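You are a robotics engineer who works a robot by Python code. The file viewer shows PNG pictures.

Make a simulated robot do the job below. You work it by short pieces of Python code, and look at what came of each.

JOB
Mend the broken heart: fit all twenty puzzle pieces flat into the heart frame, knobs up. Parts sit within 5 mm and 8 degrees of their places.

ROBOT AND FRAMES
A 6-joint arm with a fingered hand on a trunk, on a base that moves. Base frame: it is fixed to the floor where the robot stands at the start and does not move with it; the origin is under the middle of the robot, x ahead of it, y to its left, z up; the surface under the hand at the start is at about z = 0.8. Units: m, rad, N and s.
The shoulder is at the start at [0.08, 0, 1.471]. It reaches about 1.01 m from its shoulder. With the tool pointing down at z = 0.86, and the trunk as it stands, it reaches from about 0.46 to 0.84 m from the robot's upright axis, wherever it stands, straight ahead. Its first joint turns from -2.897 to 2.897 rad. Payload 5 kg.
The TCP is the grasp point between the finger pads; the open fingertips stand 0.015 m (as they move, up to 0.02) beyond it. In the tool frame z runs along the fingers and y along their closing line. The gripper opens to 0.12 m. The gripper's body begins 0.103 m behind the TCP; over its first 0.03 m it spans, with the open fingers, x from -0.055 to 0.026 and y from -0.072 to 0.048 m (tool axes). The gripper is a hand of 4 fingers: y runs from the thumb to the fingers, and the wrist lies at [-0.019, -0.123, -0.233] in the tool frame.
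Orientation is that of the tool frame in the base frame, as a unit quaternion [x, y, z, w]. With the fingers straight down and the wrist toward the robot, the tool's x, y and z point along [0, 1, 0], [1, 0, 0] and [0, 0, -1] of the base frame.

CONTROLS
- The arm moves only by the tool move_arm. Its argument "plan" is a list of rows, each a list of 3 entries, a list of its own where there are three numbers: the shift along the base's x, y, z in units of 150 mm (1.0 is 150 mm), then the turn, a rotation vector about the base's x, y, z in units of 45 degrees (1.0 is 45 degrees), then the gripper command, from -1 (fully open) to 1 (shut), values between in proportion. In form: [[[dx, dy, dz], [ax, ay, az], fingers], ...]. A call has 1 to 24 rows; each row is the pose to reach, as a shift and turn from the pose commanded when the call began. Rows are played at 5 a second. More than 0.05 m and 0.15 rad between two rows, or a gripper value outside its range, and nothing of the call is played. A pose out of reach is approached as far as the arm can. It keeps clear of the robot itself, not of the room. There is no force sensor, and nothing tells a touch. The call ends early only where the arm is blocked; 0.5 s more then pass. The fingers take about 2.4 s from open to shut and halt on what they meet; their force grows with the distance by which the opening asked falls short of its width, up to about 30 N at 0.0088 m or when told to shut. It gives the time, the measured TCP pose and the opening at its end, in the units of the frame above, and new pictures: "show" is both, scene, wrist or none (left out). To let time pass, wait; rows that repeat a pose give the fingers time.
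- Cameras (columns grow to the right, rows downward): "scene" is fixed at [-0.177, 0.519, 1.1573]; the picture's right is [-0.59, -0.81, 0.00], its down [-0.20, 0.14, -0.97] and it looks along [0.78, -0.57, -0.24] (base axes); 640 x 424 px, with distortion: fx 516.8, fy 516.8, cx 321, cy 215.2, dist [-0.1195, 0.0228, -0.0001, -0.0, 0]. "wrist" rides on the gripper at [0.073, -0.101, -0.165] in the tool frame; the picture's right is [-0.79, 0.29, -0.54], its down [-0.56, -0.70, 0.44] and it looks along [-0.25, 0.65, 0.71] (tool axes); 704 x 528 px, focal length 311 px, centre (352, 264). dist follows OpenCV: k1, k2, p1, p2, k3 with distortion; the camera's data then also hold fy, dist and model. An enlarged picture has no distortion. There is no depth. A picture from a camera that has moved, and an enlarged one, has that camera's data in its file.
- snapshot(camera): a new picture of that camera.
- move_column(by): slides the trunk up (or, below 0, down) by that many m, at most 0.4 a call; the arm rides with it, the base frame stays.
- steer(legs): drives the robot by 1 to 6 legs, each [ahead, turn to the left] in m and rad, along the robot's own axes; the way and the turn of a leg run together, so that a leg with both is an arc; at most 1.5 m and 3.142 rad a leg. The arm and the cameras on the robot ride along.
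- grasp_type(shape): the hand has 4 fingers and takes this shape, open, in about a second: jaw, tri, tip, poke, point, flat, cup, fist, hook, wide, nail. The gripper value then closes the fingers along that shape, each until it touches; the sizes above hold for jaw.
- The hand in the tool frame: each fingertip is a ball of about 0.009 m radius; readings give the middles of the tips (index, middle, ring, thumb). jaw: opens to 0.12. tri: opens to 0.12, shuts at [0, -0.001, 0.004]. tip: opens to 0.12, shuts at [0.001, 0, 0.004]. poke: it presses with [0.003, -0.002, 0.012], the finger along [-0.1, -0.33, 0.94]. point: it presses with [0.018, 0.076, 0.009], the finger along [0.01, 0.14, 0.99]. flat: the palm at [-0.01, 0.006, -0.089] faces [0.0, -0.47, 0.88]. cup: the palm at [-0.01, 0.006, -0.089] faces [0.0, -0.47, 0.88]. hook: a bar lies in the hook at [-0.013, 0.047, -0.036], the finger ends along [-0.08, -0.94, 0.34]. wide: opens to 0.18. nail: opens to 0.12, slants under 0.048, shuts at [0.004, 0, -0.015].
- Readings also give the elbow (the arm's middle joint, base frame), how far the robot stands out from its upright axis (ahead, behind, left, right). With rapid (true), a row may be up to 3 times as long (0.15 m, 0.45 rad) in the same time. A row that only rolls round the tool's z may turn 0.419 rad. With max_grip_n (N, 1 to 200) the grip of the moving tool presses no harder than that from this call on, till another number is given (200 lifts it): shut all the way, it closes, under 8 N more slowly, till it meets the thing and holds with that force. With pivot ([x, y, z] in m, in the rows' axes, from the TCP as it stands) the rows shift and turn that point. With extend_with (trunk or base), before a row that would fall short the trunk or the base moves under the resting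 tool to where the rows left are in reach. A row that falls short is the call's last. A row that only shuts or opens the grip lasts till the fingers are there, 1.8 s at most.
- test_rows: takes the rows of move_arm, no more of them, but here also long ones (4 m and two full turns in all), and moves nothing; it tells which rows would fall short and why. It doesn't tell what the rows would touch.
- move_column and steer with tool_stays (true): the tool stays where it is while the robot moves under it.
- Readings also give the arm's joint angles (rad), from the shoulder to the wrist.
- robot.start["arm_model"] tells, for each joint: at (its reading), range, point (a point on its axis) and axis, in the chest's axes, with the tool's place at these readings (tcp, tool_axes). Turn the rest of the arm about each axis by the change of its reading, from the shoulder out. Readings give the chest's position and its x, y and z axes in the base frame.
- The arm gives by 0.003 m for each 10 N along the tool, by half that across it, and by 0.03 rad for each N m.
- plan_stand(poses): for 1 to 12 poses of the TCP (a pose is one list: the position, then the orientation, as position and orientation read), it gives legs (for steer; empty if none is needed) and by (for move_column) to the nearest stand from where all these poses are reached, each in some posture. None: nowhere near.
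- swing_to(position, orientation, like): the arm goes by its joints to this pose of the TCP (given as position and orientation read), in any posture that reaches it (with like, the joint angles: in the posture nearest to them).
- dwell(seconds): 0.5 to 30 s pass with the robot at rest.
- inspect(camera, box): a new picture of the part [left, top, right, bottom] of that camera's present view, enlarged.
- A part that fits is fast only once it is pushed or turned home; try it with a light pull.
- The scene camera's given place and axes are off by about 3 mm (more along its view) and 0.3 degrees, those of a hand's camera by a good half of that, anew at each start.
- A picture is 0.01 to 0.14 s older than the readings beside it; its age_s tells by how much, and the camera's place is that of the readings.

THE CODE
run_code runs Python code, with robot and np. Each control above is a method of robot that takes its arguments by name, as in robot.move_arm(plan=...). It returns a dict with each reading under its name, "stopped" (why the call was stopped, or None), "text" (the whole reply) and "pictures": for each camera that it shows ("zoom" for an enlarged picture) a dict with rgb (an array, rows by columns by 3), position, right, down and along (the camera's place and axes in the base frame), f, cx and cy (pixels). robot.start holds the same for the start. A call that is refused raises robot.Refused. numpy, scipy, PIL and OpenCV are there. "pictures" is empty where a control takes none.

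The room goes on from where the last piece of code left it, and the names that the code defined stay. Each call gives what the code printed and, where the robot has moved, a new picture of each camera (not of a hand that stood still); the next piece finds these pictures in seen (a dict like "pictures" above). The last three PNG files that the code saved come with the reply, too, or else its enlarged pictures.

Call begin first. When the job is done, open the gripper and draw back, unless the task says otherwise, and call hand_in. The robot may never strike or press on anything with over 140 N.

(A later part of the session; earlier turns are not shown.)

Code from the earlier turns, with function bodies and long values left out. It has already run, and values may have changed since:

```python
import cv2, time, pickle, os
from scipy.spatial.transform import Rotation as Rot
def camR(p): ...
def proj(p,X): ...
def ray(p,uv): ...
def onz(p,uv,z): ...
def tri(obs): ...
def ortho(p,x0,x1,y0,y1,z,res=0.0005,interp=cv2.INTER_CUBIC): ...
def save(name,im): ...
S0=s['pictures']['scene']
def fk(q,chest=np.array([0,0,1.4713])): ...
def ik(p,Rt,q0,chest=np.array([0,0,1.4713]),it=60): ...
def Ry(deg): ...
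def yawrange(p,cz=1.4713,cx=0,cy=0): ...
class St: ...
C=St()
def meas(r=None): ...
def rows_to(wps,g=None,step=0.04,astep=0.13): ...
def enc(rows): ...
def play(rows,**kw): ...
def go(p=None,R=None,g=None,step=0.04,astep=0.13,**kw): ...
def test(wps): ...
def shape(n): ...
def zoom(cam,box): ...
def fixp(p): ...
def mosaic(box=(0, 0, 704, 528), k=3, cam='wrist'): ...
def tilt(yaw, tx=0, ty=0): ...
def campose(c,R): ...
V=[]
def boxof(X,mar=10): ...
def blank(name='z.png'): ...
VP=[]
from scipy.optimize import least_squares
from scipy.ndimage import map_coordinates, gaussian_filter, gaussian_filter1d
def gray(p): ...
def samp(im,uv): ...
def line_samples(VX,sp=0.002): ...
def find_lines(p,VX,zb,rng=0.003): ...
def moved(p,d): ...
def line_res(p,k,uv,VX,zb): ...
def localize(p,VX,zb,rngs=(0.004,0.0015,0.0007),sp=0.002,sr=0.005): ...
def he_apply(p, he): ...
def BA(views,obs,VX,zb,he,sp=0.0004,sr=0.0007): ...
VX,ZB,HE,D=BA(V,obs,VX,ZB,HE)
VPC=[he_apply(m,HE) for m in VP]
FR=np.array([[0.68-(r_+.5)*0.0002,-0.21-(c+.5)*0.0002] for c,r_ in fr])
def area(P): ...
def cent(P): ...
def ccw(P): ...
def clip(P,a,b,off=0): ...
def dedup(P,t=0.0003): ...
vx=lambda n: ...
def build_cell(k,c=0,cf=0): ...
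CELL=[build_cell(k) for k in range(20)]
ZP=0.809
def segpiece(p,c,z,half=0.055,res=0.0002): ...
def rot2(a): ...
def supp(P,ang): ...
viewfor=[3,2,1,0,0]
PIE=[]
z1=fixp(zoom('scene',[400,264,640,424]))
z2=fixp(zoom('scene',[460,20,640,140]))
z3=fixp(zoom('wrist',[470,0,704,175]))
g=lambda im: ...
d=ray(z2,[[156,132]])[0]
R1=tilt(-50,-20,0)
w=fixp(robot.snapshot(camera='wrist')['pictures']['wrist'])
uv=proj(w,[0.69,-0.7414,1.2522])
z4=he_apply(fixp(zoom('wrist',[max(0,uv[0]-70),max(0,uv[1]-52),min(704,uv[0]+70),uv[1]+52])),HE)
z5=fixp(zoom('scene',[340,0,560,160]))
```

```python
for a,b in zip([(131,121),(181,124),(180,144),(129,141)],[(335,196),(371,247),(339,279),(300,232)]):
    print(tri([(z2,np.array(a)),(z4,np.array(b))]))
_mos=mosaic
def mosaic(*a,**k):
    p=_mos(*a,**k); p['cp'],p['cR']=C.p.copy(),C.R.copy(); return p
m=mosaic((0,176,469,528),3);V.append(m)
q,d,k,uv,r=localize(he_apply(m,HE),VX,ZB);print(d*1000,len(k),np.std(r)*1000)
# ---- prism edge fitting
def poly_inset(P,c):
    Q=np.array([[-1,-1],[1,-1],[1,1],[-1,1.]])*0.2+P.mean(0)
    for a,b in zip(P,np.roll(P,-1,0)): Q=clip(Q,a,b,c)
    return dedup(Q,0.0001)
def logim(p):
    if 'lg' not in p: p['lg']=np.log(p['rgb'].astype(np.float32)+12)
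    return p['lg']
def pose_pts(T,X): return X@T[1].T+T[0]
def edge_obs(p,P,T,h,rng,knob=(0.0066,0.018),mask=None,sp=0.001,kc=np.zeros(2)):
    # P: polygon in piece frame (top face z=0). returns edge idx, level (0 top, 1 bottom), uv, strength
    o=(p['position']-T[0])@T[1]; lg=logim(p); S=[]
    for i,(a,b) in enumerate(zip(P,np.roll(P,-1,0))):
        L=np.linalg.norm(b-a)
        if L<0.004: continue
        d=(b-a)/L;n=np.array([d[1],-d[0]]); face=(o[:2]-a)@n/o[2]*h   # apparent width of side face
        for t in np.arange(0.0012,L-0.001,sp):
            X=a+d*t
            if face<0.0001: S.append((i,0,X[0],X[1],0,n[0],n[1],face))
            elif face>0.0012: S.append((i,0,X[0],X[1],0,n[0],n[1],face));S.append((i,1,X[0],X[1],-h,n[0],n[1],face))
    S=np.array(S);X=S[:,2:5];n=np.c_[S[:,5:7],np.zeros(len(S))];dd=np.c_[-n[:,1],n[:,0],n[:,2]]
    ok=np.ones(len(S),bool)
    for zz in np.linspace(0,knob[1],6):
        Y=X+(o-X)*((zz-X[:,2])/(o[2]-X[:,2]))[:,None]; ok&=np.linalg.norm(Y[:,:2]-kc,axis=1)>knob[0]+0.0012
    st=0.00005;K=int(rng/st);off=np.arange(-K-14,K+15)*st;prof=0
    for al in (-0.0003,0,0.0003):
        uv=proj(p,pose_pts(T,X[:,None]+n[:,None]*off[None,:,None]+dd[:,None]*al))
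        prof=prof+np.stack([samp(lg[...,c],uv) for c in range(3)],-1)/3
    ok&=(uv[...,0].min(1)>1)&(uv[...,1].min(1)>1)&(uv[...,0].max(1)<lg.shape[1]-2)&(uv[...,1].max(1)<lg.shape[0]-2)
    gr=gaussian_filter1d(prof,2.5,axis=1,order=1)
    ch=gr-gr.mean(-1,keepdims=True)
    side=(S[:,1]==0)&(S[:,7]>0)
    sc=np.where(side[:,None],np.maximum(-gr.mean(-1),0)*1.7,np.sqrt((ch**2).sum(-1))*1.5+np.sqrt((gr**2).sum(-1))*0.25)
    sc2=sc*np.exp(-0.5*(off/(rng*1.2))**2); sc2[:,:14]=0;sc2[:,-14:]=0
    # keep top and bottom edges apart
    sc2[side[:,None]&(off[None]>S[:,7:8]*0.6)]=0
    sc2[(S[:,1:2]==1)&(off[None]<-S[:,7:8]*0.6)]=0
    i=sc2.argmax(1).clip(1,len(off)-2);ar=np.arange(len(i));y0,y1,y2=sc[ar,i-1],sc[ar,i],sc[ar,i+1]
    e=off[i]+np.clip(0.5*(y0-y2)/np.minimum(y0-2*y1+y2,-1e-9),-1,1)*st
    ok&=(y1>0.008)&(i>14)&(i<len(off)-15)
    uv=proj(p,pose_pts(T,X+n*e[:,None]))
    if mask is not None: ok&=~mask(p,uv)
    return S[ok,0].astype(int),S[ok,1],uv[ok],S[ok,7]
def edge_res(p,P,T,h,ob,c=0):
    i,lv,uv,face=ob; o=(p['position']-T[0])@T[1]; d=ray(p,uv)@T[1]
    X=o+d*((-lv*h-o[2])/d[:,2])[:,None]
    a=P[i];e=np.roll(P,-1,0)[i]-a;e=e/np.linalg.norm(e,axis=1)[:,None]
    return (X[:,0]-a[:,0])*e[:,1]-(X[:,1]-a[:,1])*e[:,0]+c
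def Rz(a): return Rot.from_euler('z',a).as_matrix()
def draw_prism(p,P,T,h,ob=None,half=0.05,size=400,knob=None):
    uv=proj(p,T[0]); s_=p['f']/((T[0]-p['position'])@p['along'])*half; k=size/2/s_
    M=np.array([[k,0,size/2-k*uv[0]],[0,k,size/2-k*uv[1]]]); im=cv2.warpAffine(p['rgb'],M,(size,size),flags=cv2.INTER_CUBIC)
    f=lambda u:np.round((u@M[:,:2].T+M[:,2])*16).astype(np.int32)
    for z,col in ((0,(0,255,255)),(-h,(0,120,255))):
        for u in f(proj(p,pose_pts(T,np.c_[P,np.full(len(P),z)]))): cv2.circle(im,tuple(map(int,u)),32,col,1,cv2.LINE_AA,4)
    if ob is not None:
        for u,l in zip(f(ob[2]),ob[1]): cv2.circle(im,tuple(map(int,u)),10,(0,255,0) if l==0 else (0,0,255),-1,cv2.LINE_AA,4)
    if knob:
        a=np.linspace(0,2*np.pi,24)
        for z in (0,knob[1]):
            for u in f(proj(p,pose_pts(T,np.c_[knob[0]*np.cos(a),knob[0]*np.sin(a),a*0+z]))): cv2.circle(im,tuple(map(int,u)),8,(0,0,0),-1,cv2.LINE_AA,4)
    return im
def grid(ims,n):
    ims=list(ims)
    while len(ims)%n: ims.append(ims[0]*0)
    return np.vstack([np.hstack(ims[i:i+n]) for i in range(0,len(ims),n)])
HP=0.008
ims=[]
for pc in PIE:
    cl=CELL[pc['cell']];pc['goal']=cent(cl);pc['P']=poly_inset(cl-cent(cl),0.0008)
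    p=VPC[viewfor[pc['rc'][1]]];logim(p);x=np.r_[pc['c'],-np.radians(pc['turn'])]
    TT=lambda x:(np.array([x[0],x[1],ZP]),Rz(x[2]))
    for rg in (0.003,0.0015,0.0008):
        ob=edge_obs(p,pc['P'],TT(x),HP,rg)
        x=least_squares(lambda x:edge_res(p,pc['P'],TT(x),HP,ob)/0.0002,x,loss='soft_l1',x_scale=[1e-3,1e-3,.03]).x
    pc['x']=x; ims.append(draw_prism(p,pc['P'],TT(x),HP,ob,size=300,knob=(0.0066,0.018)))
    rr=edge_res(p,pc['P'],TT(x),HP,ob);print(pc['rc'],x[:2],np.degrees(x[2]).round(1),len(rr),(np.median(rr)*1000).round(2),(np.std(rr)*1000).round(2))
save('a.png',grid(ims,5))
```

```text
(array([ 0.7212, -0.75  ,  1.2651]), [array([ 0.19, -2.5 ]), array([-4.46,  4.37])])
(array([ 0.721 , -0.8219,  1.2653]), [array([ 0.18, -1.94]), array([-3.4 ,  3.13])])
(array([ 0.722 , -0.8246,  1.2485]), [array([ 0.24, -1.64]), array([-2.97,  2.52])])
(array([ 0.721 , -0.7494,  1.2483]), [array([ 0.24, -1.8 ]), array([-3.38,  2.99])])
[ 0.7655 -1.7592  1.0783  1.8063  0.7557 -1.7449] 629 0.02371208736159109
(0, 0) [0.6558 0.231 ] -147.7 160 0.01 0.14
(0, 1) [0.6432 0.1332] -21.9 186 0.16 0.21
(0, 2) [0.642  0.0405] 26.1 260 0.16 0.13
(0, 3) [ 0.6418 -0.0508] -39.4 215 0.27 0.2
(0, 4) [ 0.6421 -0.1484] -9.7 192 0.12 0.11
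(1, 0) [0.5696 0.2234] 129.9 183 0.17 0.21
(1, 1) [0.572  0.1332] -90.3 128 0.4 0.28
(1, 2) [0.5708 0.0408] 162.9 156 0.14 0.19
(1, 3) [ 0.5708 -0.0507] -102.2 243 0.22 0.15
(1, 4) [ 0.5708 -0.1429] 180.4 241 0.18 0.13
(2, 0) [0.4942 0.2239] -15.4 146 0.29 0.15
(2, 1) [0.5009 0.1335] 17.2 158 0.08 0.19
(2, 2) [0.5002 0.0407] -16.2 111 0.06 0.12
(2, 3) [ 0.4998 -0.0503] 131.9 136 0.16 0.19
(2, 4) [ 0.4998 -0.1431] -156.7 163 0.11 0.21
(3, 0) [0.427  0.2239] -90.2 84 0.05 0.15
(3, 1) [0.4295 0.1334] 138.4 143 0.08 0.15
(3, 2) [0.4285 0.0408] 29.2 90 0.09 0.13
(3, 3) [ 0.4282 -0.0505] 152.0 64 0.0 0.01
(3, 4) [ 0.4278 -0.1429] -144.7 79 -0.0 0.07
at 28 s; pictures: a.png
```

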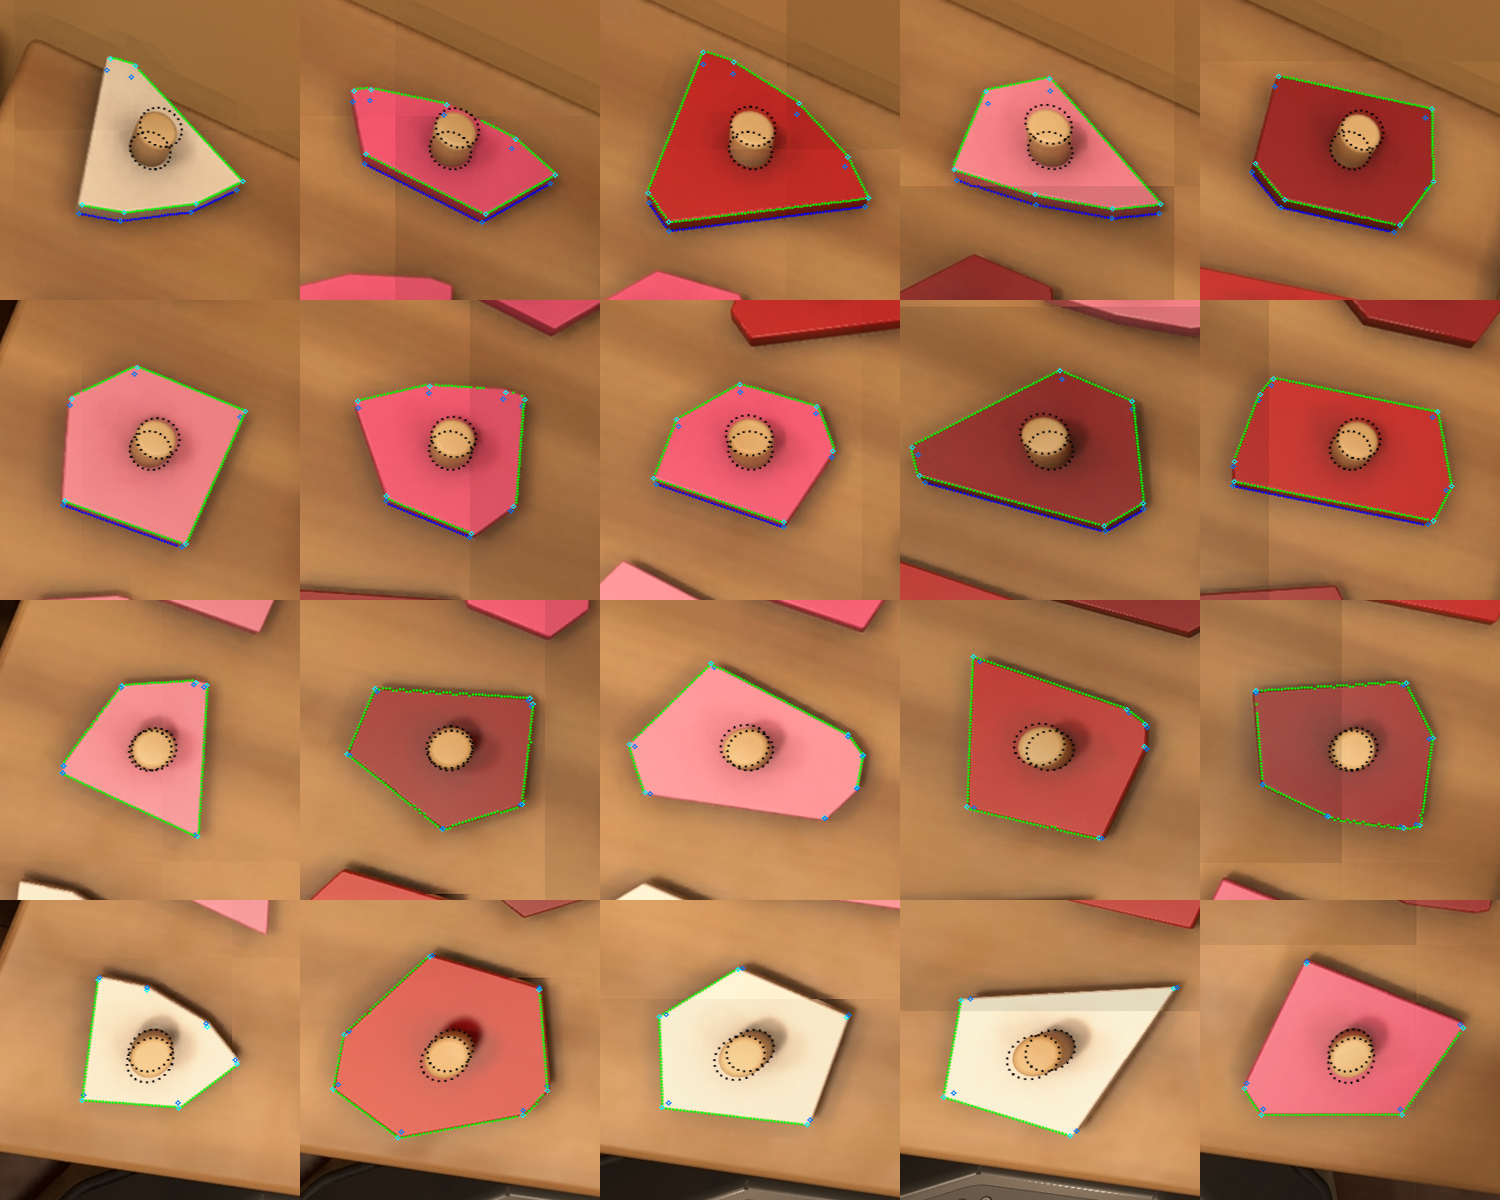

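```python
def basepx(p,uv): return (uv-[p['cx'],p['cy']])/p['f']*311.3+[351.5,263.5]
HM=np.zeros((528,704),np.uint8)
cv2.fillPoly(HM,[np.array([(333,305),(360,262),(418,198),(440,175),(480,172),(704,240),(704,528),(640,528),(505,362),(400,406),(318,380),(316,338),(345,328)])],1)
def coarse(p,uv):
    b=np.round(basepx(p,uv)).astype(int); return HM[b[:,1].clip(0,527),b[:,0].clip(0,703)]>0
OB=[]
for vi,p in enumerate(VPC):
    logim(p)
    for pi,pc in enumerate(PIE):
        x=pc['x'].copy();TT=lambda x:(np.array([x[0],x[1],ZP]),Rz(x[2]))
        uv=proj(p,pose_pts(TT(x),np.c_[pc['P'],0*pc['P'][:,0]]))
        if uv.min()<25 or uv[:,0].max()>1380 or uv[:,1].max()>1560 or coarse(p,uv).any(): continue
        for rg in (0.003,0.0015,0.0007):
            ob=edge_obs(p,pc['P'],TT(x),HP,rg,sp=0.002)
            x=least_squares(lambda x:edge_res(p,pc['P'],TT(x),HP,ob)/0.0002,x,loss='soft_l1',x_scale=[1e-3,1e-3,.03]).x
        OB.append((vi,pi,ob))
print(len(OB))
def isframe(pc):
    P=pc['P']+pc['goal'];mid=(P+np.roll(P,-1,0))/2
    return np.array([abs(cv2.pointPolygonTest((FR*1000).astype(np.float32),tuple(map(float,m_*1000)),True))<1.3 for m_ in mid])
for pc in PIE: pc['isf']=isframe(pc)
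def f(x,parts=False):
    zp,h,c,cf,cs=x[:5];Dv=x[5:5+6*len(VPC)].reshape(-1,6);X=x[5+6*len(VPC):].reshape(-1,3)
    ps=[moved(p,d) for p,d in zip(VPC,Dv)];out=[]
    for vi,pi,ob in OB:
        pc=PIE[pi];cc=np.where(pc['isf'][ob[0]],cf,c)+cs*((ob[1]==0)&(ob[3]>0))
        out.append(edge_res(ps[vi],pc['P'],(np.array([X[pi,0],X[pi,1],zp]),Rz(X[pi,2])),h,ob,cc)/0.0002)
    if parts: return out
    return np.concatenate(out+[(Dv[:,:3]/0.0004).ravel(),(Dv[:,3:]/0.0007).ravel()])
x0=np.r_[ZP,HP,0,0,0,np.zeros(6*len(VPC)),np.concatenate([pc['x'] for pc in PIE])]
so=least_squares(f,x0,x_scale='jac',loss='soft_l1',max_nfev=25);x=so.x
print('zp,h,extra inset inner, frame, side-bias',x[:5]*1000);print(x[5:5+6*len(VPC)].reshape(-1,6)*1000)
print(np.std(np.concatenate(f(x,True)))*0.2)
XP=x[5+6*len(VPC):].reshape(-1,3);print(np.c_[XP[:,:2],np.degrees(XP[:,2])])
VPB=[moved(p,d) for p,d in zip(VPC,x[5:5+6*len(VPC)].reshape(-1,6))]
```

```text
50
zp,h,extra inset inner, frame, side-bias [807.4354   7.4115  -0.3837  -0.4602   0.1799]
[[ 0.0992 -1.0906 -0.0605 -2.4975  0.2802  0.8483]
 [ 0.2261 -0.1325  0.2646 -1.1714  1.564   0.8385]
 [-0.7757 -0.1445 -0.1573 -1.3874  2.2805 -0.1929]
 [ 0.3615  2.2439 -0.0263 -2.4603 -0.5339 -0.9652]
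 [-0.2399  0.3067  0.0117 -0.1343 -1.5286 -0.3483]]
0.1656694974733265
[[   0.6571    0.2327 -147.8703]
 [   0.6421    0.1327  -21.8581]
 [   0.6423    0.0402   26.0571]
 [   0.6424   -0.0523  -39.4174]
 [   0.6428   -0.1502   -9.8013]
 [   0.5706    0.2249  129.842 ]
 [   0.5705    0.1325  -88.6699]
 [   0.5709    0.0402  162.8119]
 [   0.5711   -0.0524 -102.413 ]
 [   0.5712   -0.1449  180.2296]
 [   0.4949    0.2251  -15.3469]
 [   0.4994    0.1327   16.7909]
 [   0.4996    0.0402  -16.2474]
 [   0.4997   -0.0524  132.2338]
 [   0.4998   -0.1451 -156.6356]
 [   0.4276    0.2251  -90.0869]
 [   0.4279    0.1326  138.5916]
 [   0.4281    0.0399   29.379 ]
 [   0.4281   -0.0525  152.1076]
 [   0.4279   -0.1448 -144.5931]]
at 28 s; pictures: none, as the robot has not moved
```

```python
for pc,xx in zip(PIE,XP): pc['x']=xx.copy()
VC=[localize(he_apply(m,HE),VX,ZB,rngs=(0.003,0.0007))[0] for m in V]
op=[(752,153),(677,100),(546,58),(401,57),(266,101),(151,185),(69,300),(26,434),(27,578),(70,710),(152,820),(681,1345),(753,1377),(825,1346),(1352,816),(1434,704),(1476,572),(1476,431),(1433,296),(1351,183),(1236,99),(1103,56),(958,57),(826,99)]
X=np.array([[0.68-(r_+.5)*0.0002,-0.21-(c+.5)*0.0002,ZB] for c,r_ in op])
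ZF=ZB+0.008
FO=ccw(onz(VC[0],proj(VC[0],X),ZF)[:,:2]);FI=ccw(FR)[::-1].copy()
def sil_obs(p,P,zt,zb,rng,mask=coarse,sp=0.003,keep=None):
    # dark body left of each edge, light wood outside: silhouette edge only
    o=p['position'];S=[]
    for i,(a,b) in enumerate(zip(P,np.roll(P,-1,0))):
        L=np.linalg.norm(b-a);d=(b-a)/L;n=np.array([d[1],-d[0]]);lv=1 if (o[:2]-a)@n>0 else 0
        for t in np.arange(0.003,L-0.003,sp): S.append((i,lv,*(a+d*t),zb if lv else zt,*n))
    S=np.array(S)
    if keep is not None: S=S[keep(S[:,2:4])]
    if len(S)==0: return np.zeros(0,int),np.zeros(0),np.zeros((0,2)),np.zeros(0)
    X=S[:,2:5];n=np.c_[S[:,5:7],np.zeros(len(S))];dd=np.c_[-n[:,1],n[:,0],n[:,2]]
    st=0.00005;K=int(rng/st);off=np.arange(-K-20,K+21)*st;prof=0;g=gray(p)
    for al in (-0.0005,0,0.0005):
        uv=proj(p,X[:,None]+n[:,None]*off[None,:,None]+dd[:,None]*al);prof=prof+samp(g,uv)/3
    ok=(uv[...,0].min(1)>1)&(uv[...,1].min(1)>1)&(uv[...,0].max(1)<g.shape[1]-2)&(uv[...,1].max(1)<g.shape[0]-2)
    sc=gaussian_filter1d(prof,2.5,axis=1,order=1);s2=sc.copy();s2[:,:20]=0;s2[:,-20:]=0
    i=s2.argmax(1).clip(20,len(off)-21);ar=np.arange(len(i));y0,y1,y2=sc[ar,i-1],sc[ar,i],sc[ar,i+1]
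    e=off[i]+np.clip(0.5*(y0-y2)/np.minimum(y0-2*y1+y2,-1e-9),-1,1)*st
    ok&=(y1>1.5)&(i>20)&(i<len(off)-21)&(prof[ar,i+15]>1.25*prof[ar,i-15])
    uv=proj(p,X+n*e[:,None]);ok&=~mask(p,uv)
    return S[ok,0].astype(int),S[ok,1],uv[ok],0*e[ok]
def sil_res(p,P,zt,zb,ob):
    if len(ob[0])==0: return np.zeros(0)
    return edge_res(p,P,(np.array([0,0,zt]),np.eye(3)),zt-zb,ob)
ZB2=ZB
for rg in (0.002,0.0007):
    oo=[sil_obs(p,FO,ZF,ZB2,rg) for p in VC];oi=[sil_obs(p,FI,ZF,ZB2,rg) for p in VC]
    x0=np.r_[ZF,ZB2,FO.ravel(),FI.ravel()];no=len(FO)*2
    def f(x): return np.concatenate([sil_res(p,x[2:2+no].reshape(-1,2),x[0],x[1],a)/1e-4 for p,a in zip(VC,oo)]+[sil_res(p,x[2+no:].reshape(-1,2),x[0],x[1],a)/1e-4 for p,a in zip(VC,oi)]+[(x-x0)/0.002])
    so=least_squares(f,x0,x_scale=1e-3,loss='soft_l1');x=so.x
    ZF,ZB2,FO,FI=x[0],x[1],x[2:2+no].reshape(-1,2),x[2+no:].reshape(-1,2)
    print(ZF,ZB2,ZB,np.median(abs(so.fun))*0.1,np.abs(x-x0).max())
print((FI[::-1]-ccw(FR))*1000)
print([round(cv2.pointPolygonTest((FO*1000).astype(np.float32),tuple(map(float,q*1000)),True),2) for q in (FI+np.roll(FI,1,0))/2])
G=np.array([pc['goal'] for pc in PIE]);
for i,pc in enumerate(PIE):
    d=np.linalg.norm(G-G[i],axis=1);j=np.argsort(d)[1:3]
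    print(i,'cell',pc['cell'],pc['goal'],'turn',round(-np.degrees(pc['x'][2])),[(PIE[k]['cell'],round(d[k]*1000),round(np.degrees(np.arctan2(*(G[k]-G[i])[::-1])))) for k in j])
```

```text
0.8196732579405922 0.8131433864157265 0.8130644627219936 0.0333119501851652 0.0027752390511727176
0.8197031080492518 0.8131526224033583 0.8130644627219936 0.031170052271056042 0.001111390254305844
[[-0.551   0.2669]
 [ 0.0865  0.9577]
 [-0.2042  0.2848]
 [-0.2328 -0.1463]
 [ 0.1748 -0.7775]
 [ 0.2799 -0.4174]
 [-0.0228 -0.1405]
 [-0.3992 -0.1342]
 [-1.552  -0.0031]
 [ 0.4937  0.3927]
 [-3.1083 -2.0712]
 [-2.6316 -2.7797]
 [ 1.2968  0.9183]
 [-0.612   1.3415]
 [-0.3713  0.614 ]
 [ 0.5189  0.3553]
 [ 0.1203  0.6369]
 [-0.2287  0.8099]
 [ 0.364   0.8823]
 [ 0.6016  1.1658]
 [ 0.5056  1.8602]
 [-0.176   0.7597]
 [-0.2168  0.6551]
 [ 0.1986 -0.3651]]
[11.8, 11.75, 11.88, 11.76, 11.74, 11.71, 11.9, 11.78, 11.87, 11.78, 11.75, 11.94, 10.99, 11.41, 11.89, 11.6, 11.89, 11.93, 11.83, 11.8, 11.87, 11.92, 11.88, 11.82]
0 cell 3 [ 0.6331 -0.4139] turn 148 [(2, 36, 113), (4, 43, -116)]
1 cell 0 [ 0.6337 -0.2815] turn 22 [(14, 36, -170), (13, 49, 138)]
2 cell 4 [ 0.614  -0.4524] turn -26 [(5, 41, -171), (3, 43, 64)]
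3 cell 6 [ 0.5362 -0.4578] turn 39 [(5, 38, -1), (7, 51, 134)]
4 cell 17 [ 0.5435 -0.4051] turn 10 [(16, 41, 23), (7, 46, -159)]
5 cell 10 [ 0.4811 -0.3266] turn -130 [(9, 50, -133), (11, 52, 49)]
6 cell 12 [ 0.556  -0.2562] turn 89 [(13, 42, 11), (19, 48, -93)]
7 cell 14 [ 0.5983 -0.288 ] turn -163 [(0, 36, 10), (13, 40, 92)]
8 cell 8 [ 0.4879 -0.3814] turn 102 [(7, 42, -72), (9, 45, 157)]
9 cell 5 [ 0.5739 -0.4585] turn -180 [(6, 38, 179), (4, 41, 9)]
10 cell 2 [ 0.619  -0.3807] turn 15 [(3, 36, -67), (16, 39, -167)]
11 cell 15 [ 0.5827 -0.3357] turn -17 [(1, 42, 5), (19, 43, 133)]
12 cell 16 [ 0.581  -0.3893] turn 16 [(2, 39, 13), (17, 41, -157)]
13 cell 9 [ 0.4467 -0.3634] turn -132 [(8, 45, -23), (10, 50, 47)]
14 cell 1 [ 0.625  -0.3323] turn 157 [(15, 42, -175), (2, 49, -97)]
15 cell 13 [ 0.5971 -0.2481] turn 90 [(14, 40, -88), (12, 42, -169)]
16 cell 18 [ 0.531  -0.3498] turn -139 [(19, 50, 64), (8, 53, -144)]
17 cell 19 [ 0.5535 -0.3046] turn -29 [(11, 42, 156), (15, 43, -47)]
18 cell 7 [ 0.5009 -0.4212] turn -152 [(8, 42, 108), (17, 46, 21)]
19 cell 11 [ 0.5153 -0.2874] turn 145 [(19, 42, -24), (12, 51, 37)]
at 28 s; pictures: none, as the robot has not moved
```

```python
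# symmetric clean-up of the frame: inner polygon = outer polygon offset by the measured width
def offset_poly(P,c):
    n=len(P);out=[]
    for i in range(n):
        A=[];b=[]
        for a_,b_ in ((P[i-1],P[i]),(P[i],P[(i+1)%n])):
            d=(b_-a_)/np.linalg.norm(b_-a_);nn=np.array([-d[1],d[0]]);A.append(nn);b.append(nn@a_+c)
        out.append(np.linalg.solve(A,b))
    return np.array(out)
FR2=offset_poly(FO,0.01183)
i0=np.argmin(np.linalg.norm(FR2-FR[0],axis=1));FR=np.roll(FR2,-i0,0)
print(FR)
CELL=[build_cell(k) for k in range(20)]
for pc in PIE:
    cl=CELL[pc['cell']];pc['goal']=cent(cl);pc['P']=poly_inset(cl-cent(cl),0.0005);pc['isf']=isframe(pc)
ZP=0.8075;HP=0.0075
OB=[]
for vi,p in enumerate(VPB):
    for pi,pc in enumerate(PIE):
        x=pc['x'].copy();TT=lambda x:(np.array([x[0],x[1],ZP]),Rz(x[2]))
        uv=proj(p,pose_pts(TT(x),np.c_[pc['P'],0*pc['P'][:,0]]))
        if uv.min()<25 or uv[:,0].max()>1380 or uv[:,1].max()>1560 or coarse(p,uv).any(): continue
        for rg in (0.0015,0.0007):
            ob=edge_obs(p,pc['P'],TT(x),HP,rg,sp=0.002)
            x=least_squares(lambda x:edge_res(p,pc['P'],TT(x),HP,ob)/0.0002,x,loss='soft_l1',x_scale=[1e-3,1e-3,.03]).x
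        OB.append((vi,pi,ob))
def f(x,parts=False):
    zp,h,c,cf,cs=x[:5];Dv=x[5:5+6*len(VPC)].reshape(-1,6);X=x[5+6*len(VPC):].reshape(-1,3)
    ps=[moved(p,d) for p,d in zip(VPC,Dv)];out=[]
    for vi,pi,ob in OB:
        pc=PIE[pi];cc=np.where(pc['isf'][ob[0]],cf,c)+cs*((ob[1]==0)&(ob[3]>0))
        out.append(edge_res(ps[vi],pc['P'],(np.array([X[pi,0],X[pi,1],zp]),Rz(X[pi,2])),h,ob,cc)/0.0002)
    if parts: return out
    return np.concatenate(out+[(Dv[:,:3]/0.0004).ravel(),(Dv[:,3:]/0.0007).ravel()])
x0=np.r_[ZP,HP,0,0,0,np.zeros(6*len(VPC)),np.concatenate([pc['x'] for pc in PIE])]
so=least_squares(f,x0,x_scale='jac',loss='soft_l1',max_nfev=25);x=so.x
print('zp,h,extra inset inner, frame, side-bias',x[:5]*1000)
rs=f(x,True);print(np.std(np.concatenate(rs))*0.2)
for pi,pc in enumerate(PIE):
    I=np.concatenate([ob[0] for v,q,ob in OB if q==pi]);Rr=np.concatenate([r_ for (v,q,ob),r_ in zip(OB,rs) if q==pi])*0.2
    print(pi,' '.join(('%5.2f'%np.median(Rr[I==e]) if (I==e).any() else '   --')+('F' if pc['isf'][e] else ' ') for e in range(len(pc['P']))))
XP=x[5+6*len(VPC):].reshape(-1,3)
for pc,xx in zip(PIE,XP): pc['x']=xx.copy()
z=fixp(zoom('scene',[245,295,352,365]));save('a.png',z['rgb'])
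print(proj(z,[[*PIE[16]['x'][:2],zz] for zz in (0.8,0.808,0.824)]),z['f']/((np.r_[PIE[16]['x'][:2],.81]-z['position'])@z['along'])/1000)
```

```text
[[ 0.6318 -0.3601]
 [ 0.6462 -0.3404]
 [ 0.6536 -0.3173]
 [ 0.6535 -0.2933]
 [ 0.6461 -0.2704]
 [ 0.6318 -0.2509]
 [ 0.6123 -0.2368]
 [ 0.5893 -0.2294]
 [ 0.5653 -0.2294]
 [ 0.5423 -0.237 ]
 [ 0.523  -0.2511]
 [ 0.4215 -0.353 ]
 [ 0.4182 -0.3605]
 [ 0.4215 -0.368 ]
 [ 0.5232 -0.4694]
 [ 0.543  -0.4836]
 [ 0.5653 -0.4909]
 [ 0.5899 -0.4909]
 [ 0.6126 -0.4835]
 [ 0.6323 -0.4692]
 [ 0.6464 -0.4497]
 [ 0.6538 -0.4268]
 [ 0.6537 -0.4029]
 [ 0.6462 -0.3798]]
zp,h,extra inset inner, frame, side-bias [808.7564   7.3148  -0.032   -0.5034   0.184 ]
0.14006273919738754
0  0.07   0.08   0.16   0.05F -0.01F  0.08F
1  0.07  -0.05   0.00  -0.04F -0.05F -0.06F  0.00F
2 -0.02  -0.05  -0.01  -0.04F -0.05F -0.08F -0.04F
3  0.09   0.06   0.15   0.01F  0.05F  0.03F
4  0.04  -0.07  -0.04  -0.07  -0.12  -0.09 
5  0.01   0.00   0.06  -0.00   0.02F
6  0.03   0.02   0.06   0.02   0.02F  0.07F  0.05F
7  0.03   0.15   0.09   0.04   0.11   0.03 
8 -0.00   0.06  -0.03  -0.12  -0.02  -0.01F
9 -0.01   0.02  -0.03  -0.04  -0.11F  0.01F -0.07F
10  0.20     --   0.00   0.06     --F -0.12F
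11 -0.09  -0.10  -0.08  -0.00  -0.21     -- 
12  0.01  -0.04  -0.03   0.00  -0.03   0.04   0.03 
13 -0.01   0.03  -0.04F -0.06F -0.05F  0.02F
14 -0.07  -0.12  -0.10  -0.04  -0.28F  0.00F -0.17F
15  0.04   0.00   0.15   0.06F  0.18F    --F
16 -0.09  -0.09   0.04   0.17  -0.08     --   0.03 
17    --   0.04  -0.01   0.06   0.06 
18  0.06  -0.01   0.04   0.10F
19  0.07  -0.03   0.01   0.09     --F
[[276.8549 195.2357]
 [276.4127 166.6391]
 [275.5216 109.0144]] 3.903909100557265
at 28 s; pictures: a.png
```

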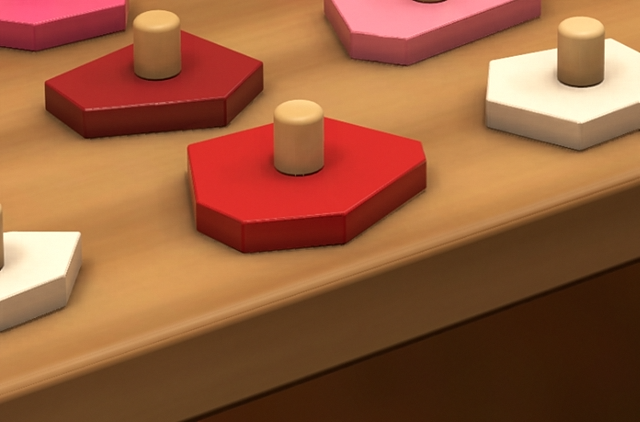

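```python
ZP=0.8085;HP=0.0075;KN=(0.0065,0.016)
for pc in PIE:
    cl=build_cell(pc['cell'],0.00047,0.0);pc['goal']=cent(cl);pc['P']=cl-cent(cl);pc['isf']=isframe(pc)
allv=V+VP
CT=np.mean([m['Rt'].T@(m['position']-m['tcp']) for m in allv],0)
CR=Rot.from_matrix([m['Rt'].T@camR(m).T for m in allv]).mean().as_matrix()   # reported camera axes in tool frame
CRt=CR@Rot.from_rotvec(HE[3:]).as_matrix(); CTt=CT+CR@HE[:3]
print(CT,CTt)
def toolof(p):
    R=camR(p).T@CRt.T; R=Rot.from_matrix(R).as_matrix(); return p['position']-R@CTt,R
def look(k=4,c=(300,330),n=1):
    w,h=704/k*n,528/k*n
    m=mosaic((c[0]-w/2,c[1]-h/2,c[0]+w/2-1e-4,c[1]+h/2-1e-4),k); logim(m);gray(m); return he_apply(m,HE)
def predpx(X):
    P,R=C.p,C.R;Y=(np.asarray(X)-(P+R@CTt))@(R@CRt);return Y[...,:2]/Y[...,2:]*311.3+[352,264]
def fit_flat(p,pc,x,z,rngs=(0.003,0.0015,0.0007),mask=coarse):
    TT=lambda x:(np.array([x[0],x[1],z]),Rz(x[2]))
    for rg in rngs:
        ob=edge_obs(p,pc['P'],TT(x),HP,rg,knob=KN,mask=mask)
        x=least_squares(lambda x:edge_res(p,pc['P'],TT(x),HP,ob,0.00018*((ob[1]==0)&(ob[3]>0)))/0.00015,x,loss='cauchy',x_scale=[1e-3,1e-3,.03]).x
    return x,TT(x),ob,edge_res(p,pc['P'],TT(x),HP,ob,0.00018*((ob[1]==0)&(ob[3]>0)))
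def szoom(X,w=107):
    uv=proj(S0,X);h=w*424/640;return fixp(zoom('scene',[uv[0]-w/2,uv[1]-h/2,uv[0]+w/2,uv[1]+h/2]))
PIN=np.array([0.001,-0.001,0])
pc=PIE[14];R=Ry(-40);k=np.r_[pc['x'][:2],0]
go([0.5,-0.18,0.95],R,g=0.6)
r=go(k-R@PIN+[0,0,0.855],R)
robot.dwell(seconds=0.5)
p=look(4,predpx(k+[0,0,ZP]))
x,T,ob,rr=fit_flat(p,pc,pc['x'],ZP);print(x,pc['x'],len(rr),np.median(rr)*1000,np.median(abs(rr))*1000)
tp,tR=toolof(p);print(tp-C.p,np.degrees(Rot.from_matrix(tR@C.R.T).as_rotvec()),r['width'],r['fingertips'])
save('a.png',draw_prism(p,pc['P'],T,HP,ob,size=700,half=0.06,knob=KN));save('b.png',szoom(k+[0,0,0.84])['rgb'])
```

```text
[ 0.0738 -0.1006 -0.1644] [ 0.0745 -0.101  -0.1651]
[ 0.4982 -0.145  -2.7233] [ 0.5    -0.1446 -2.7278] 118 0.0044905996949415215 0.038102892667569256
[-0.0013  0.0001  0.001 ] [-0.0437 -0.1683 -0.3387] 0.0214 [[0.0005, 0.0211, 0.0054], [-0.0122, -0.004, -0.0558], [-0.0332, -0.0077, -0.0658], [0.0002, -0.0221, 0.0033]]
at 31 s; pictures: scene, wrist, a.png, b.png
```

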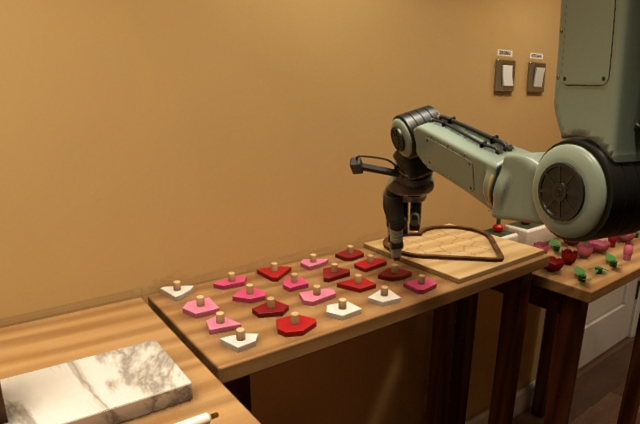

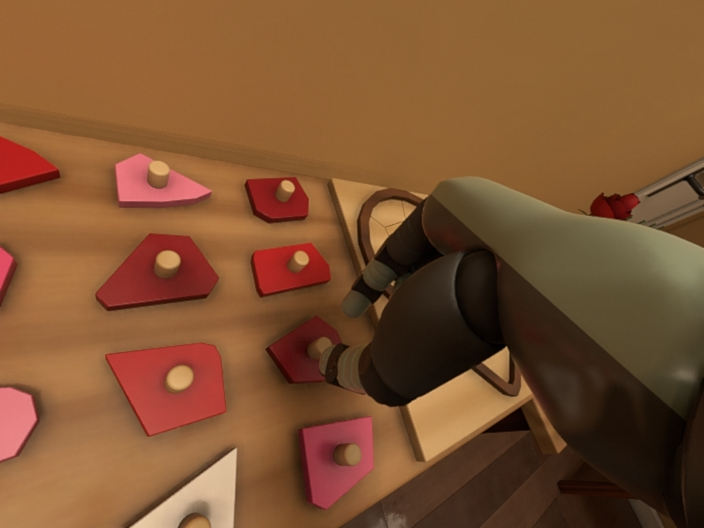

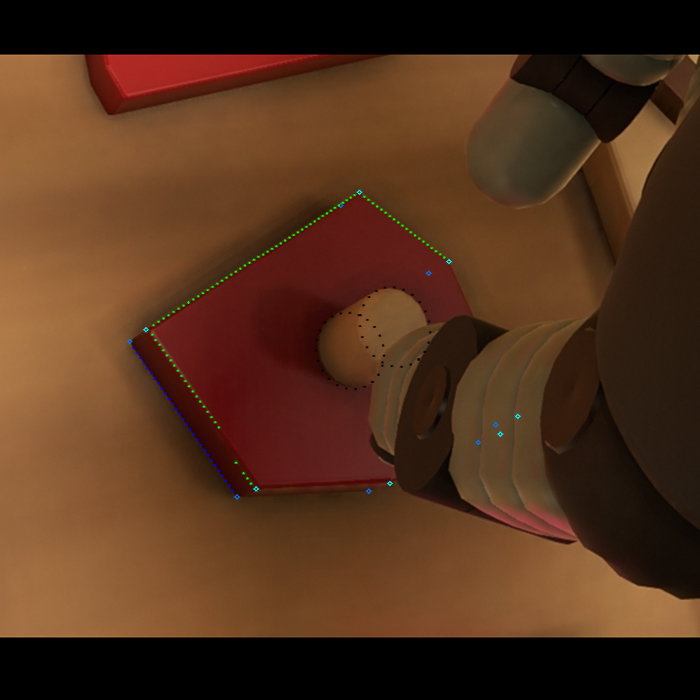

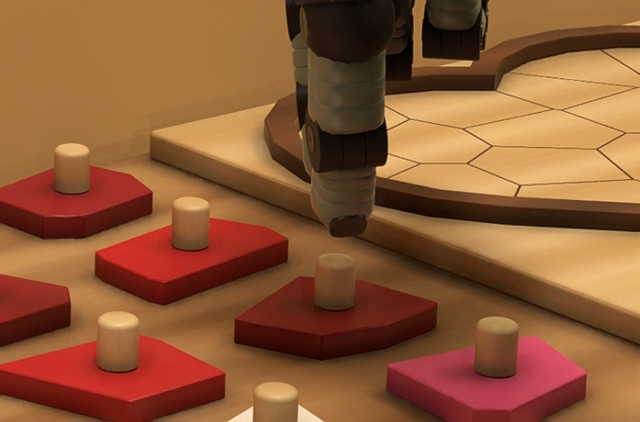

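```python
def aim(p,T): # horizontal correction so that the pinch centre is over the knob
    tp,tR=toolof(p); e=T[0]-(tp+tR@PIN); e[2]=0; return e
e=aim(p,T);print(e)
tgt=C.p+e;tgt[2]=0.826
r=go(tgt,step=0.008)
p=look(4,predpx(k+[0,0,ZP]))
x,T,ob,rr=fit_flat(p,pc,x,ZP);print(x,len(rr),np.median(rr)*1000,np.median(abs(rr))*1000,aim(p,T))
tp,tR=toolof(p);print(tp-C.p,np.degrees(Rot.from_matrix(tR@C.R.T).as_rotvec()),r['width'],r['fingertips'])
save('a.png',p['rgb']);save('b.png',szoom(k+[0,0,0.83])['rgb'])
```

```text
[-0.0005 -0.0005  0.    ]
[ 0.4988 -0.145  -2.7225] 112 -0.001041187192353983 0.03076416559492497 [-0.0001 -0.0006  0.    ]
[-0.0006  0.0007  0.0011] [-0.1582 -0.2085 -0.1994] 0.0214 [[0.0005, 0.0211, 0.0054], [-0.0122, -0.004, -0.0558], [-0.0332, -0.0077, -0.0658], [0.0002, -0.0221, 0.0033]]
at 32 s; pictures: scene, wrist, a.png, b.png
```

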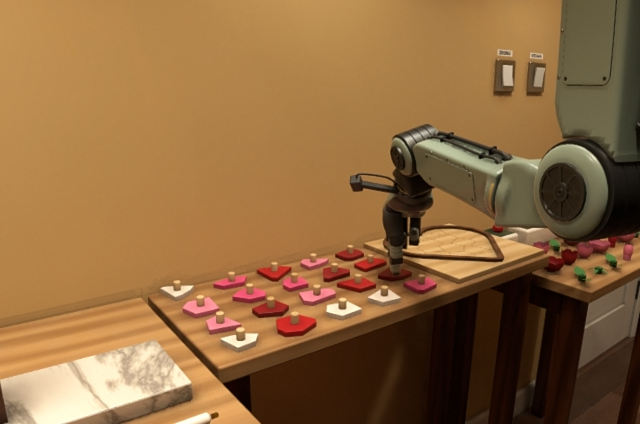

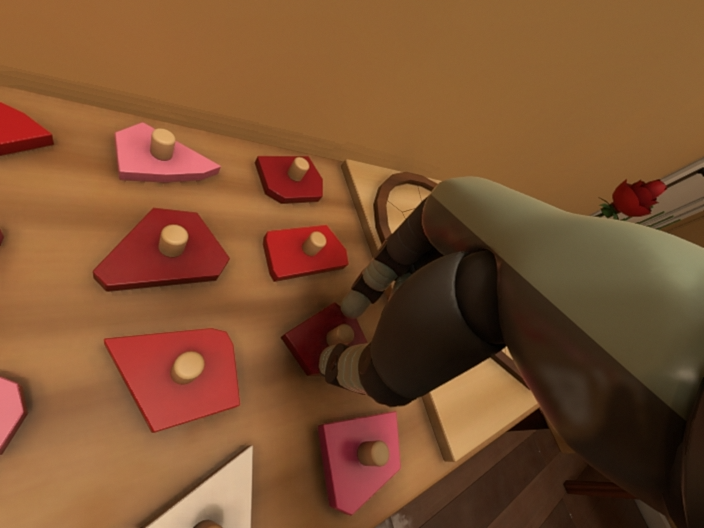

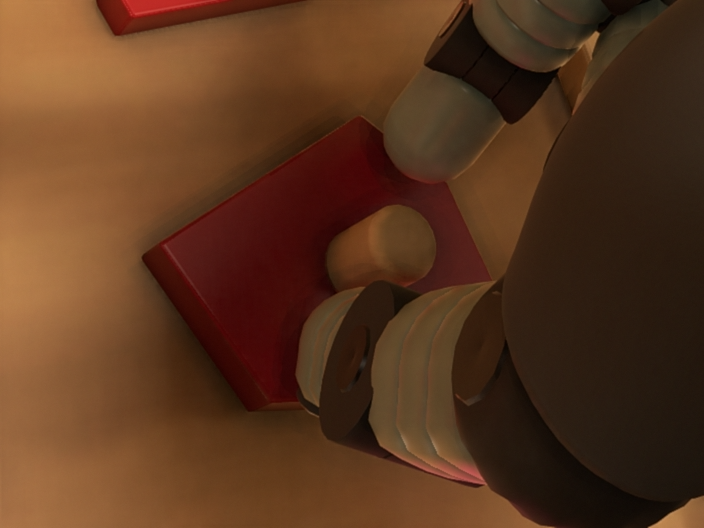

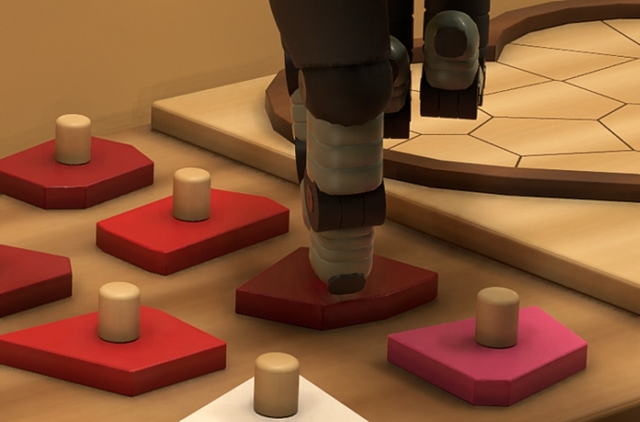

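```python
def RG(yaw): return tilt(yaw,-2,0)
def fit6(p,pc,T,rngs=(0.002,0.001,0.0006),mask=coarse,sp=(0.002,0.002,0.002),sr=(0.05,0.05,0.1)):
    T0=T;d=np.zeros(6);TT=lambda d:(T0[0]+d[:3],Rot.from_rotvec(d[3:]).as_matrix()@T0[1])
    for rg in rngs:
        ob=edge_obs(p,pc['P'],TT(d),HP,rg,knob=KN,mask=mask)
        cs=0.00018*((ob[1]==0)&(ob[3]>0))
        so=least_squares(lambda d:np.r_[edge_res(p,pc['P'],TT(d),HP,ob,cs)/0.00015,d[:3]/np.array(sp),d[3:]/np.array(sr)],d,loss='soft_l1',x_scale=[1e-3]*3+[.03]*3);d=so.x
    return TT(d),ob,edge_res(p,pc['P'],TT(d),HP,ob,cs)
def intool(p,T):
    tp,tR=toolof(p);return tR.T@(T[0]-tp),tR.T@T[1]
def fromtool(p,G):
    tp,tR=toolof(p);return tp+tR@G[0],tR@G[1]
def desc(T): return '%s mm, tilt %s yaw %.2f'%((T[0]*1000).round(2),np.degrees(T[1][:2,2]).round(2),np.degrees(np.arctan2(T[1][1,0],T[1][0,0])))
tgt=C.p.copy();tgt[2]=0.8232
go(tgt,RG(-40))
p=look(4,(335,340));x,T,ob,rr=fit_flat(p,pc,x,ZP);print('before',desc(T),aim(p,T))
r=go(g=1,max_grip_n=8);print(r['clock'],r['width'],r['fingertips'])
r=robot.dwell(seconds=0.5);print(r['clock'],r['width'],r['fingertips'])
p1=look(4,(335,340));x,T,ob,rr=fit_flat(p1,pc,x,ZP);print('closed',desc(T),aim(p1,T),np.median(abs(rr))*1000)
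T6,ob,rr=fit6(p1,pc,T);print('6dof',desc(T6),np.median(abs(rr))*1000)
G0=intool(p1,T)
s1=szoom(k+[0,0,0.83])
r=go(C.p+[0,0,0.025],step=0.008);print(r['width'],r['fingertips'])
p2=look(4,(335,340));T=fromtool(p2,G0);print('pred',desc(T));T6,ob,rr=fit6(p2,pc,T);print('6dof',desc(T6),np.median(abs(rr))*1000)
save('a.png',np.hstack([p1['rgb'],p2['rgb']]));save('b.png',np.hstack([s1['rgb'],szoom(k+[0,0,0.83])['rgb']]))
```

```text
before [ 498.38 -144.1   808.5 ] mm, tilt [ 0. -0.] yaw -156.07 [ 0.0003 -0.0004  0.    ]
34.3 0.007 [[0.0021, 0.012, 0.0046], [-0.0111, -0.0045, -0.0636], [-0.0327, -0.0084, -0.0717], [0.0, -0.015, 0.0039]]
34.8 0.007 [[0.0021, 0.012, 0.0046], [-0.0117, -0.0029, -0.0683], [-0.0325, -0.0066, -0.0767], [0.0, -0.015, 0.0039]]
closed [ 499.5  -145.13  808.5 ] mm, tilt [ 0. -0.] yaw -155.15 [ 0.0015 -0.0015  0.    ] 0.042451970045842904
6dof [ 499.63 -145.31  807.25] mm, tilt [ 0.61 -3.07] yaw -154.96 0.03359614177847112
0.0069 [[0.0021, 0.012, 0.0046], [-0.011, -0.0037, -0.0688], [-0.0337, -0.0049, -0.0774], [0.0, -0.015, 0.0039]]
pred [ 500.22 -145.76  833.58] mm, tilt [0.04 0.09] yaw -155.03
6dof [ 500.61 -146.41  831.31] mm, tilt [ 1.53 -3.31] yaw -153.64 0.040519039515665156
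at 36 s; pictures: scene, wrist, a.png, b.png
```

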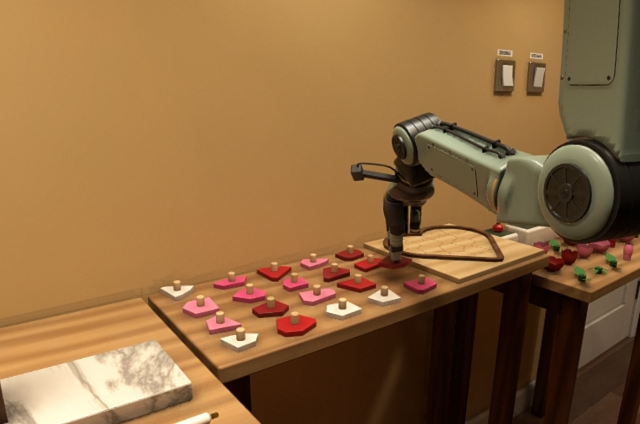

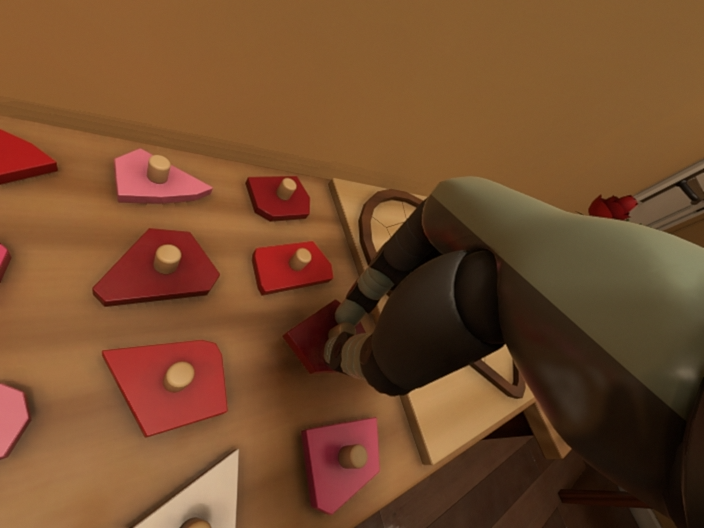

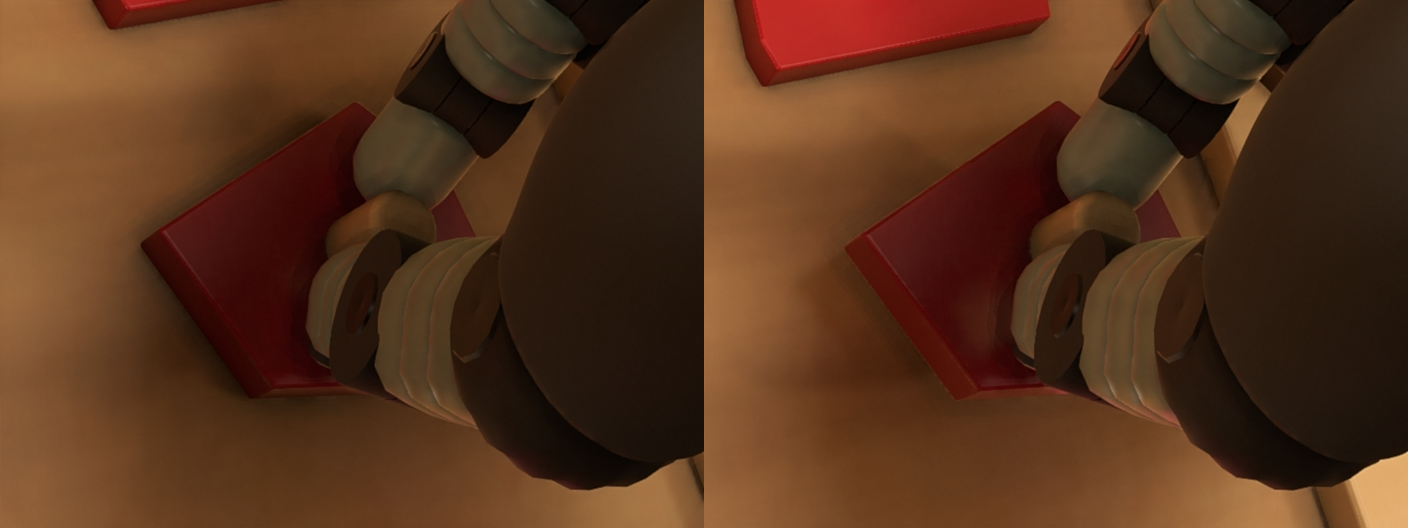

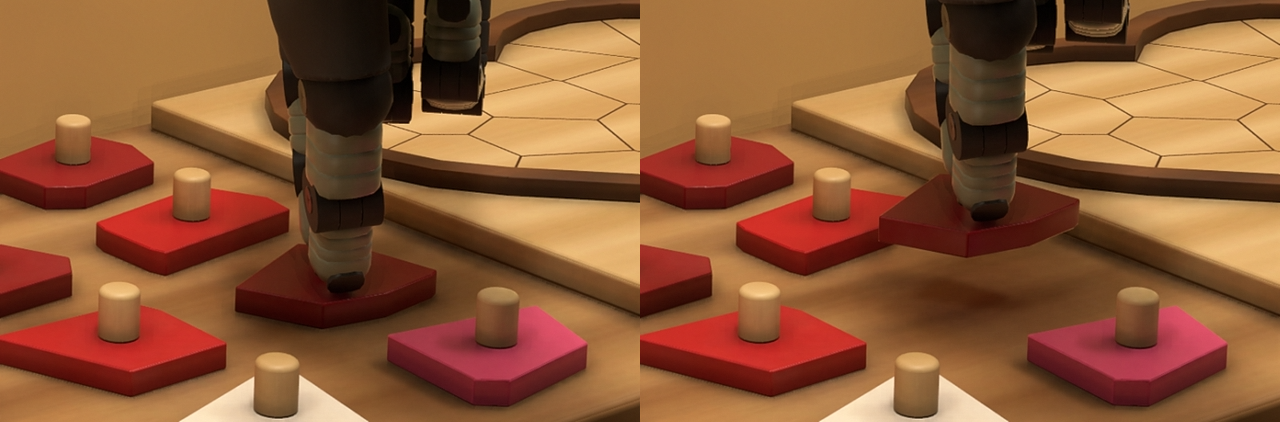

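```python
HF=np.zeros((528*4,704*4),np.uint8)
for poly in ([(352,165),(358,130),(392,95),(400,65),(440,15),(445,0),(600,0),(575,45),(540,92),(510,130),(487,160),(475,158),(440,200),(400,200),(360,192)],
             [(308,300),(318,268),(340,250),(360,243),(380,229),(410,238),(500,236),(520,160),(560,80),(610,25),(640,0),(704,0),(704,455),(650,485),(590,492),(530,470),(480,428),(420,410),(385,398),(335,385),(325,368),(310,355)]):
    cv2.fillPoly(HF,[np.round(basepx(p2,np.array(poly,float))*4).astype(np.int32)],1)
cv2.fillPoly(HF,[4*np.array([(358,276),(366,262),(420,200),(440,177),(480,174),(704,243),(704,528),(640,528),(505,360),(420,390),(400,280)])],1)
HF=cv2.dilate(HF,cv2.getStructuringElement(cv2.MORPH_ELLIPSE,(19,19)))
def fine(p,uv):
    b=np.round(basepx(p,uv)*4).astype(int); return HF[b[:,1].clip(0,2111),b[:,0].clip(0,2815)]>0
PV=np.array([0,0,0.0105])   # pinch point in the piece frame
def fit_held(p,pc,T,rngs=(0.002,0.001,0.0006),sp=0.0002,sr=0.04):
    piv=T[0]+T[1]@PV
    def TT(d):
        R=Rot.from_rotvec(d[3:]).as_matrix()@T[1]; return piv+d[:3]-R@PV,R
    d=np.zeros(6)
    for rg in rngs:
        ob=edge_obs(p,pc['P'],TT(d),HP,rg,knob=KN,mask=fine);cs=0.00018*((ob[1]==0)&(ob[3]>0))
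        wgt=0.35
        def f(d):
            e=edge_res(p,pc['P'],TT(d),HP,ob,cs)/0.00012
            return np.r_[wgt*np.sign(e)*np.sqrt(np.log1p(e*e)),d[:3]/sp,d[3:]/sr]
        d=least_squares(f,d,x_scale=[1e-3]*3+[.03]*3).x
    return TT(d),ob,edge_res(p,pc['P'],TT(d),HP,ob,cs)
x,T,ob,rr=fit_flat(p1,pc,x,ZP,mask=fine);G0=intool(p1,T);print('closed',desc(T),np.median(abs(rr))*1000)
Th,ob,rr=fit_held(p1,pc,T);print('closed/held',desc(Th),np.median(abs(rr))*1000)
Th,ob,rr=fit_held(p2,pc,fromtool(p2,G0));print('lifted',desc(fromtool(p2,G0)),'\n      ',desc(Th),np.median(abs(rr))*1000)
ims=[draw_prism(p2,pc['P'],Th,HP,ob,size=500,half=0.045,knob=KN)]
G1=intool(p2,Th)
print(test([(C.p+[0,0,0.01],RG(45))]))
go(C.p+[0,0,0.01]);r=go(R=RG(45));robot.dwell(seconds=0.5)
p3=look(4,(335,340));Th,ob,rr=fit_held(p3,pc,fromtool(p3,G1));print('turned',desc(fromtool(p3,G1)),'\n      ',desc(Th),np.median(abs(rr))*1000)
ims.append(draw_prism(p3,pc['P'],Th,HP,ob,size=500,half=0.045,knob=KN));G2=intool(p3,Th)
save('a.png',np.hstack(ims));save('b.png',szoom(k+[0,0,0.84])['rgb'])
```

```text
closed [ 499.5  -145.15  808.5 ] mm, tilt [ 0. -0.] yaw -155.15 0.04623053184206743
closed/held [ 499.55 -145.26  808.5 ] mm, tilt [-0.55  1.01] yaw -155.13 0.037285451117777105
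lifted [ 500.22 -145.77  833.58] mm, tilt [0.04 0.09] yaw -155.03 
       [ 500.19 -145.56  833.61] mm, tilt [ 0.25 -1.76] yaw -153.77 0.05162884341091818
every row is in reach
fingertips at the last pose, as now bent (base frame): [[0.506, -0.136, 0.854], [0.503, -0.158, 0.927], [0.516, -0.175, 0.936], [0.488, -0.157, 0.854]]
turned [ 500.41 -145.83  841.01] mm, tilt [1.56 0.3 ] yaw -69.09 
       [ 500.06 -145.81  840.88] mm, tilt [2.48 0.89] yaw -69.26 0.042867493548049036
at 40 s; pictures: scene, wrist, a.png, b.png
```

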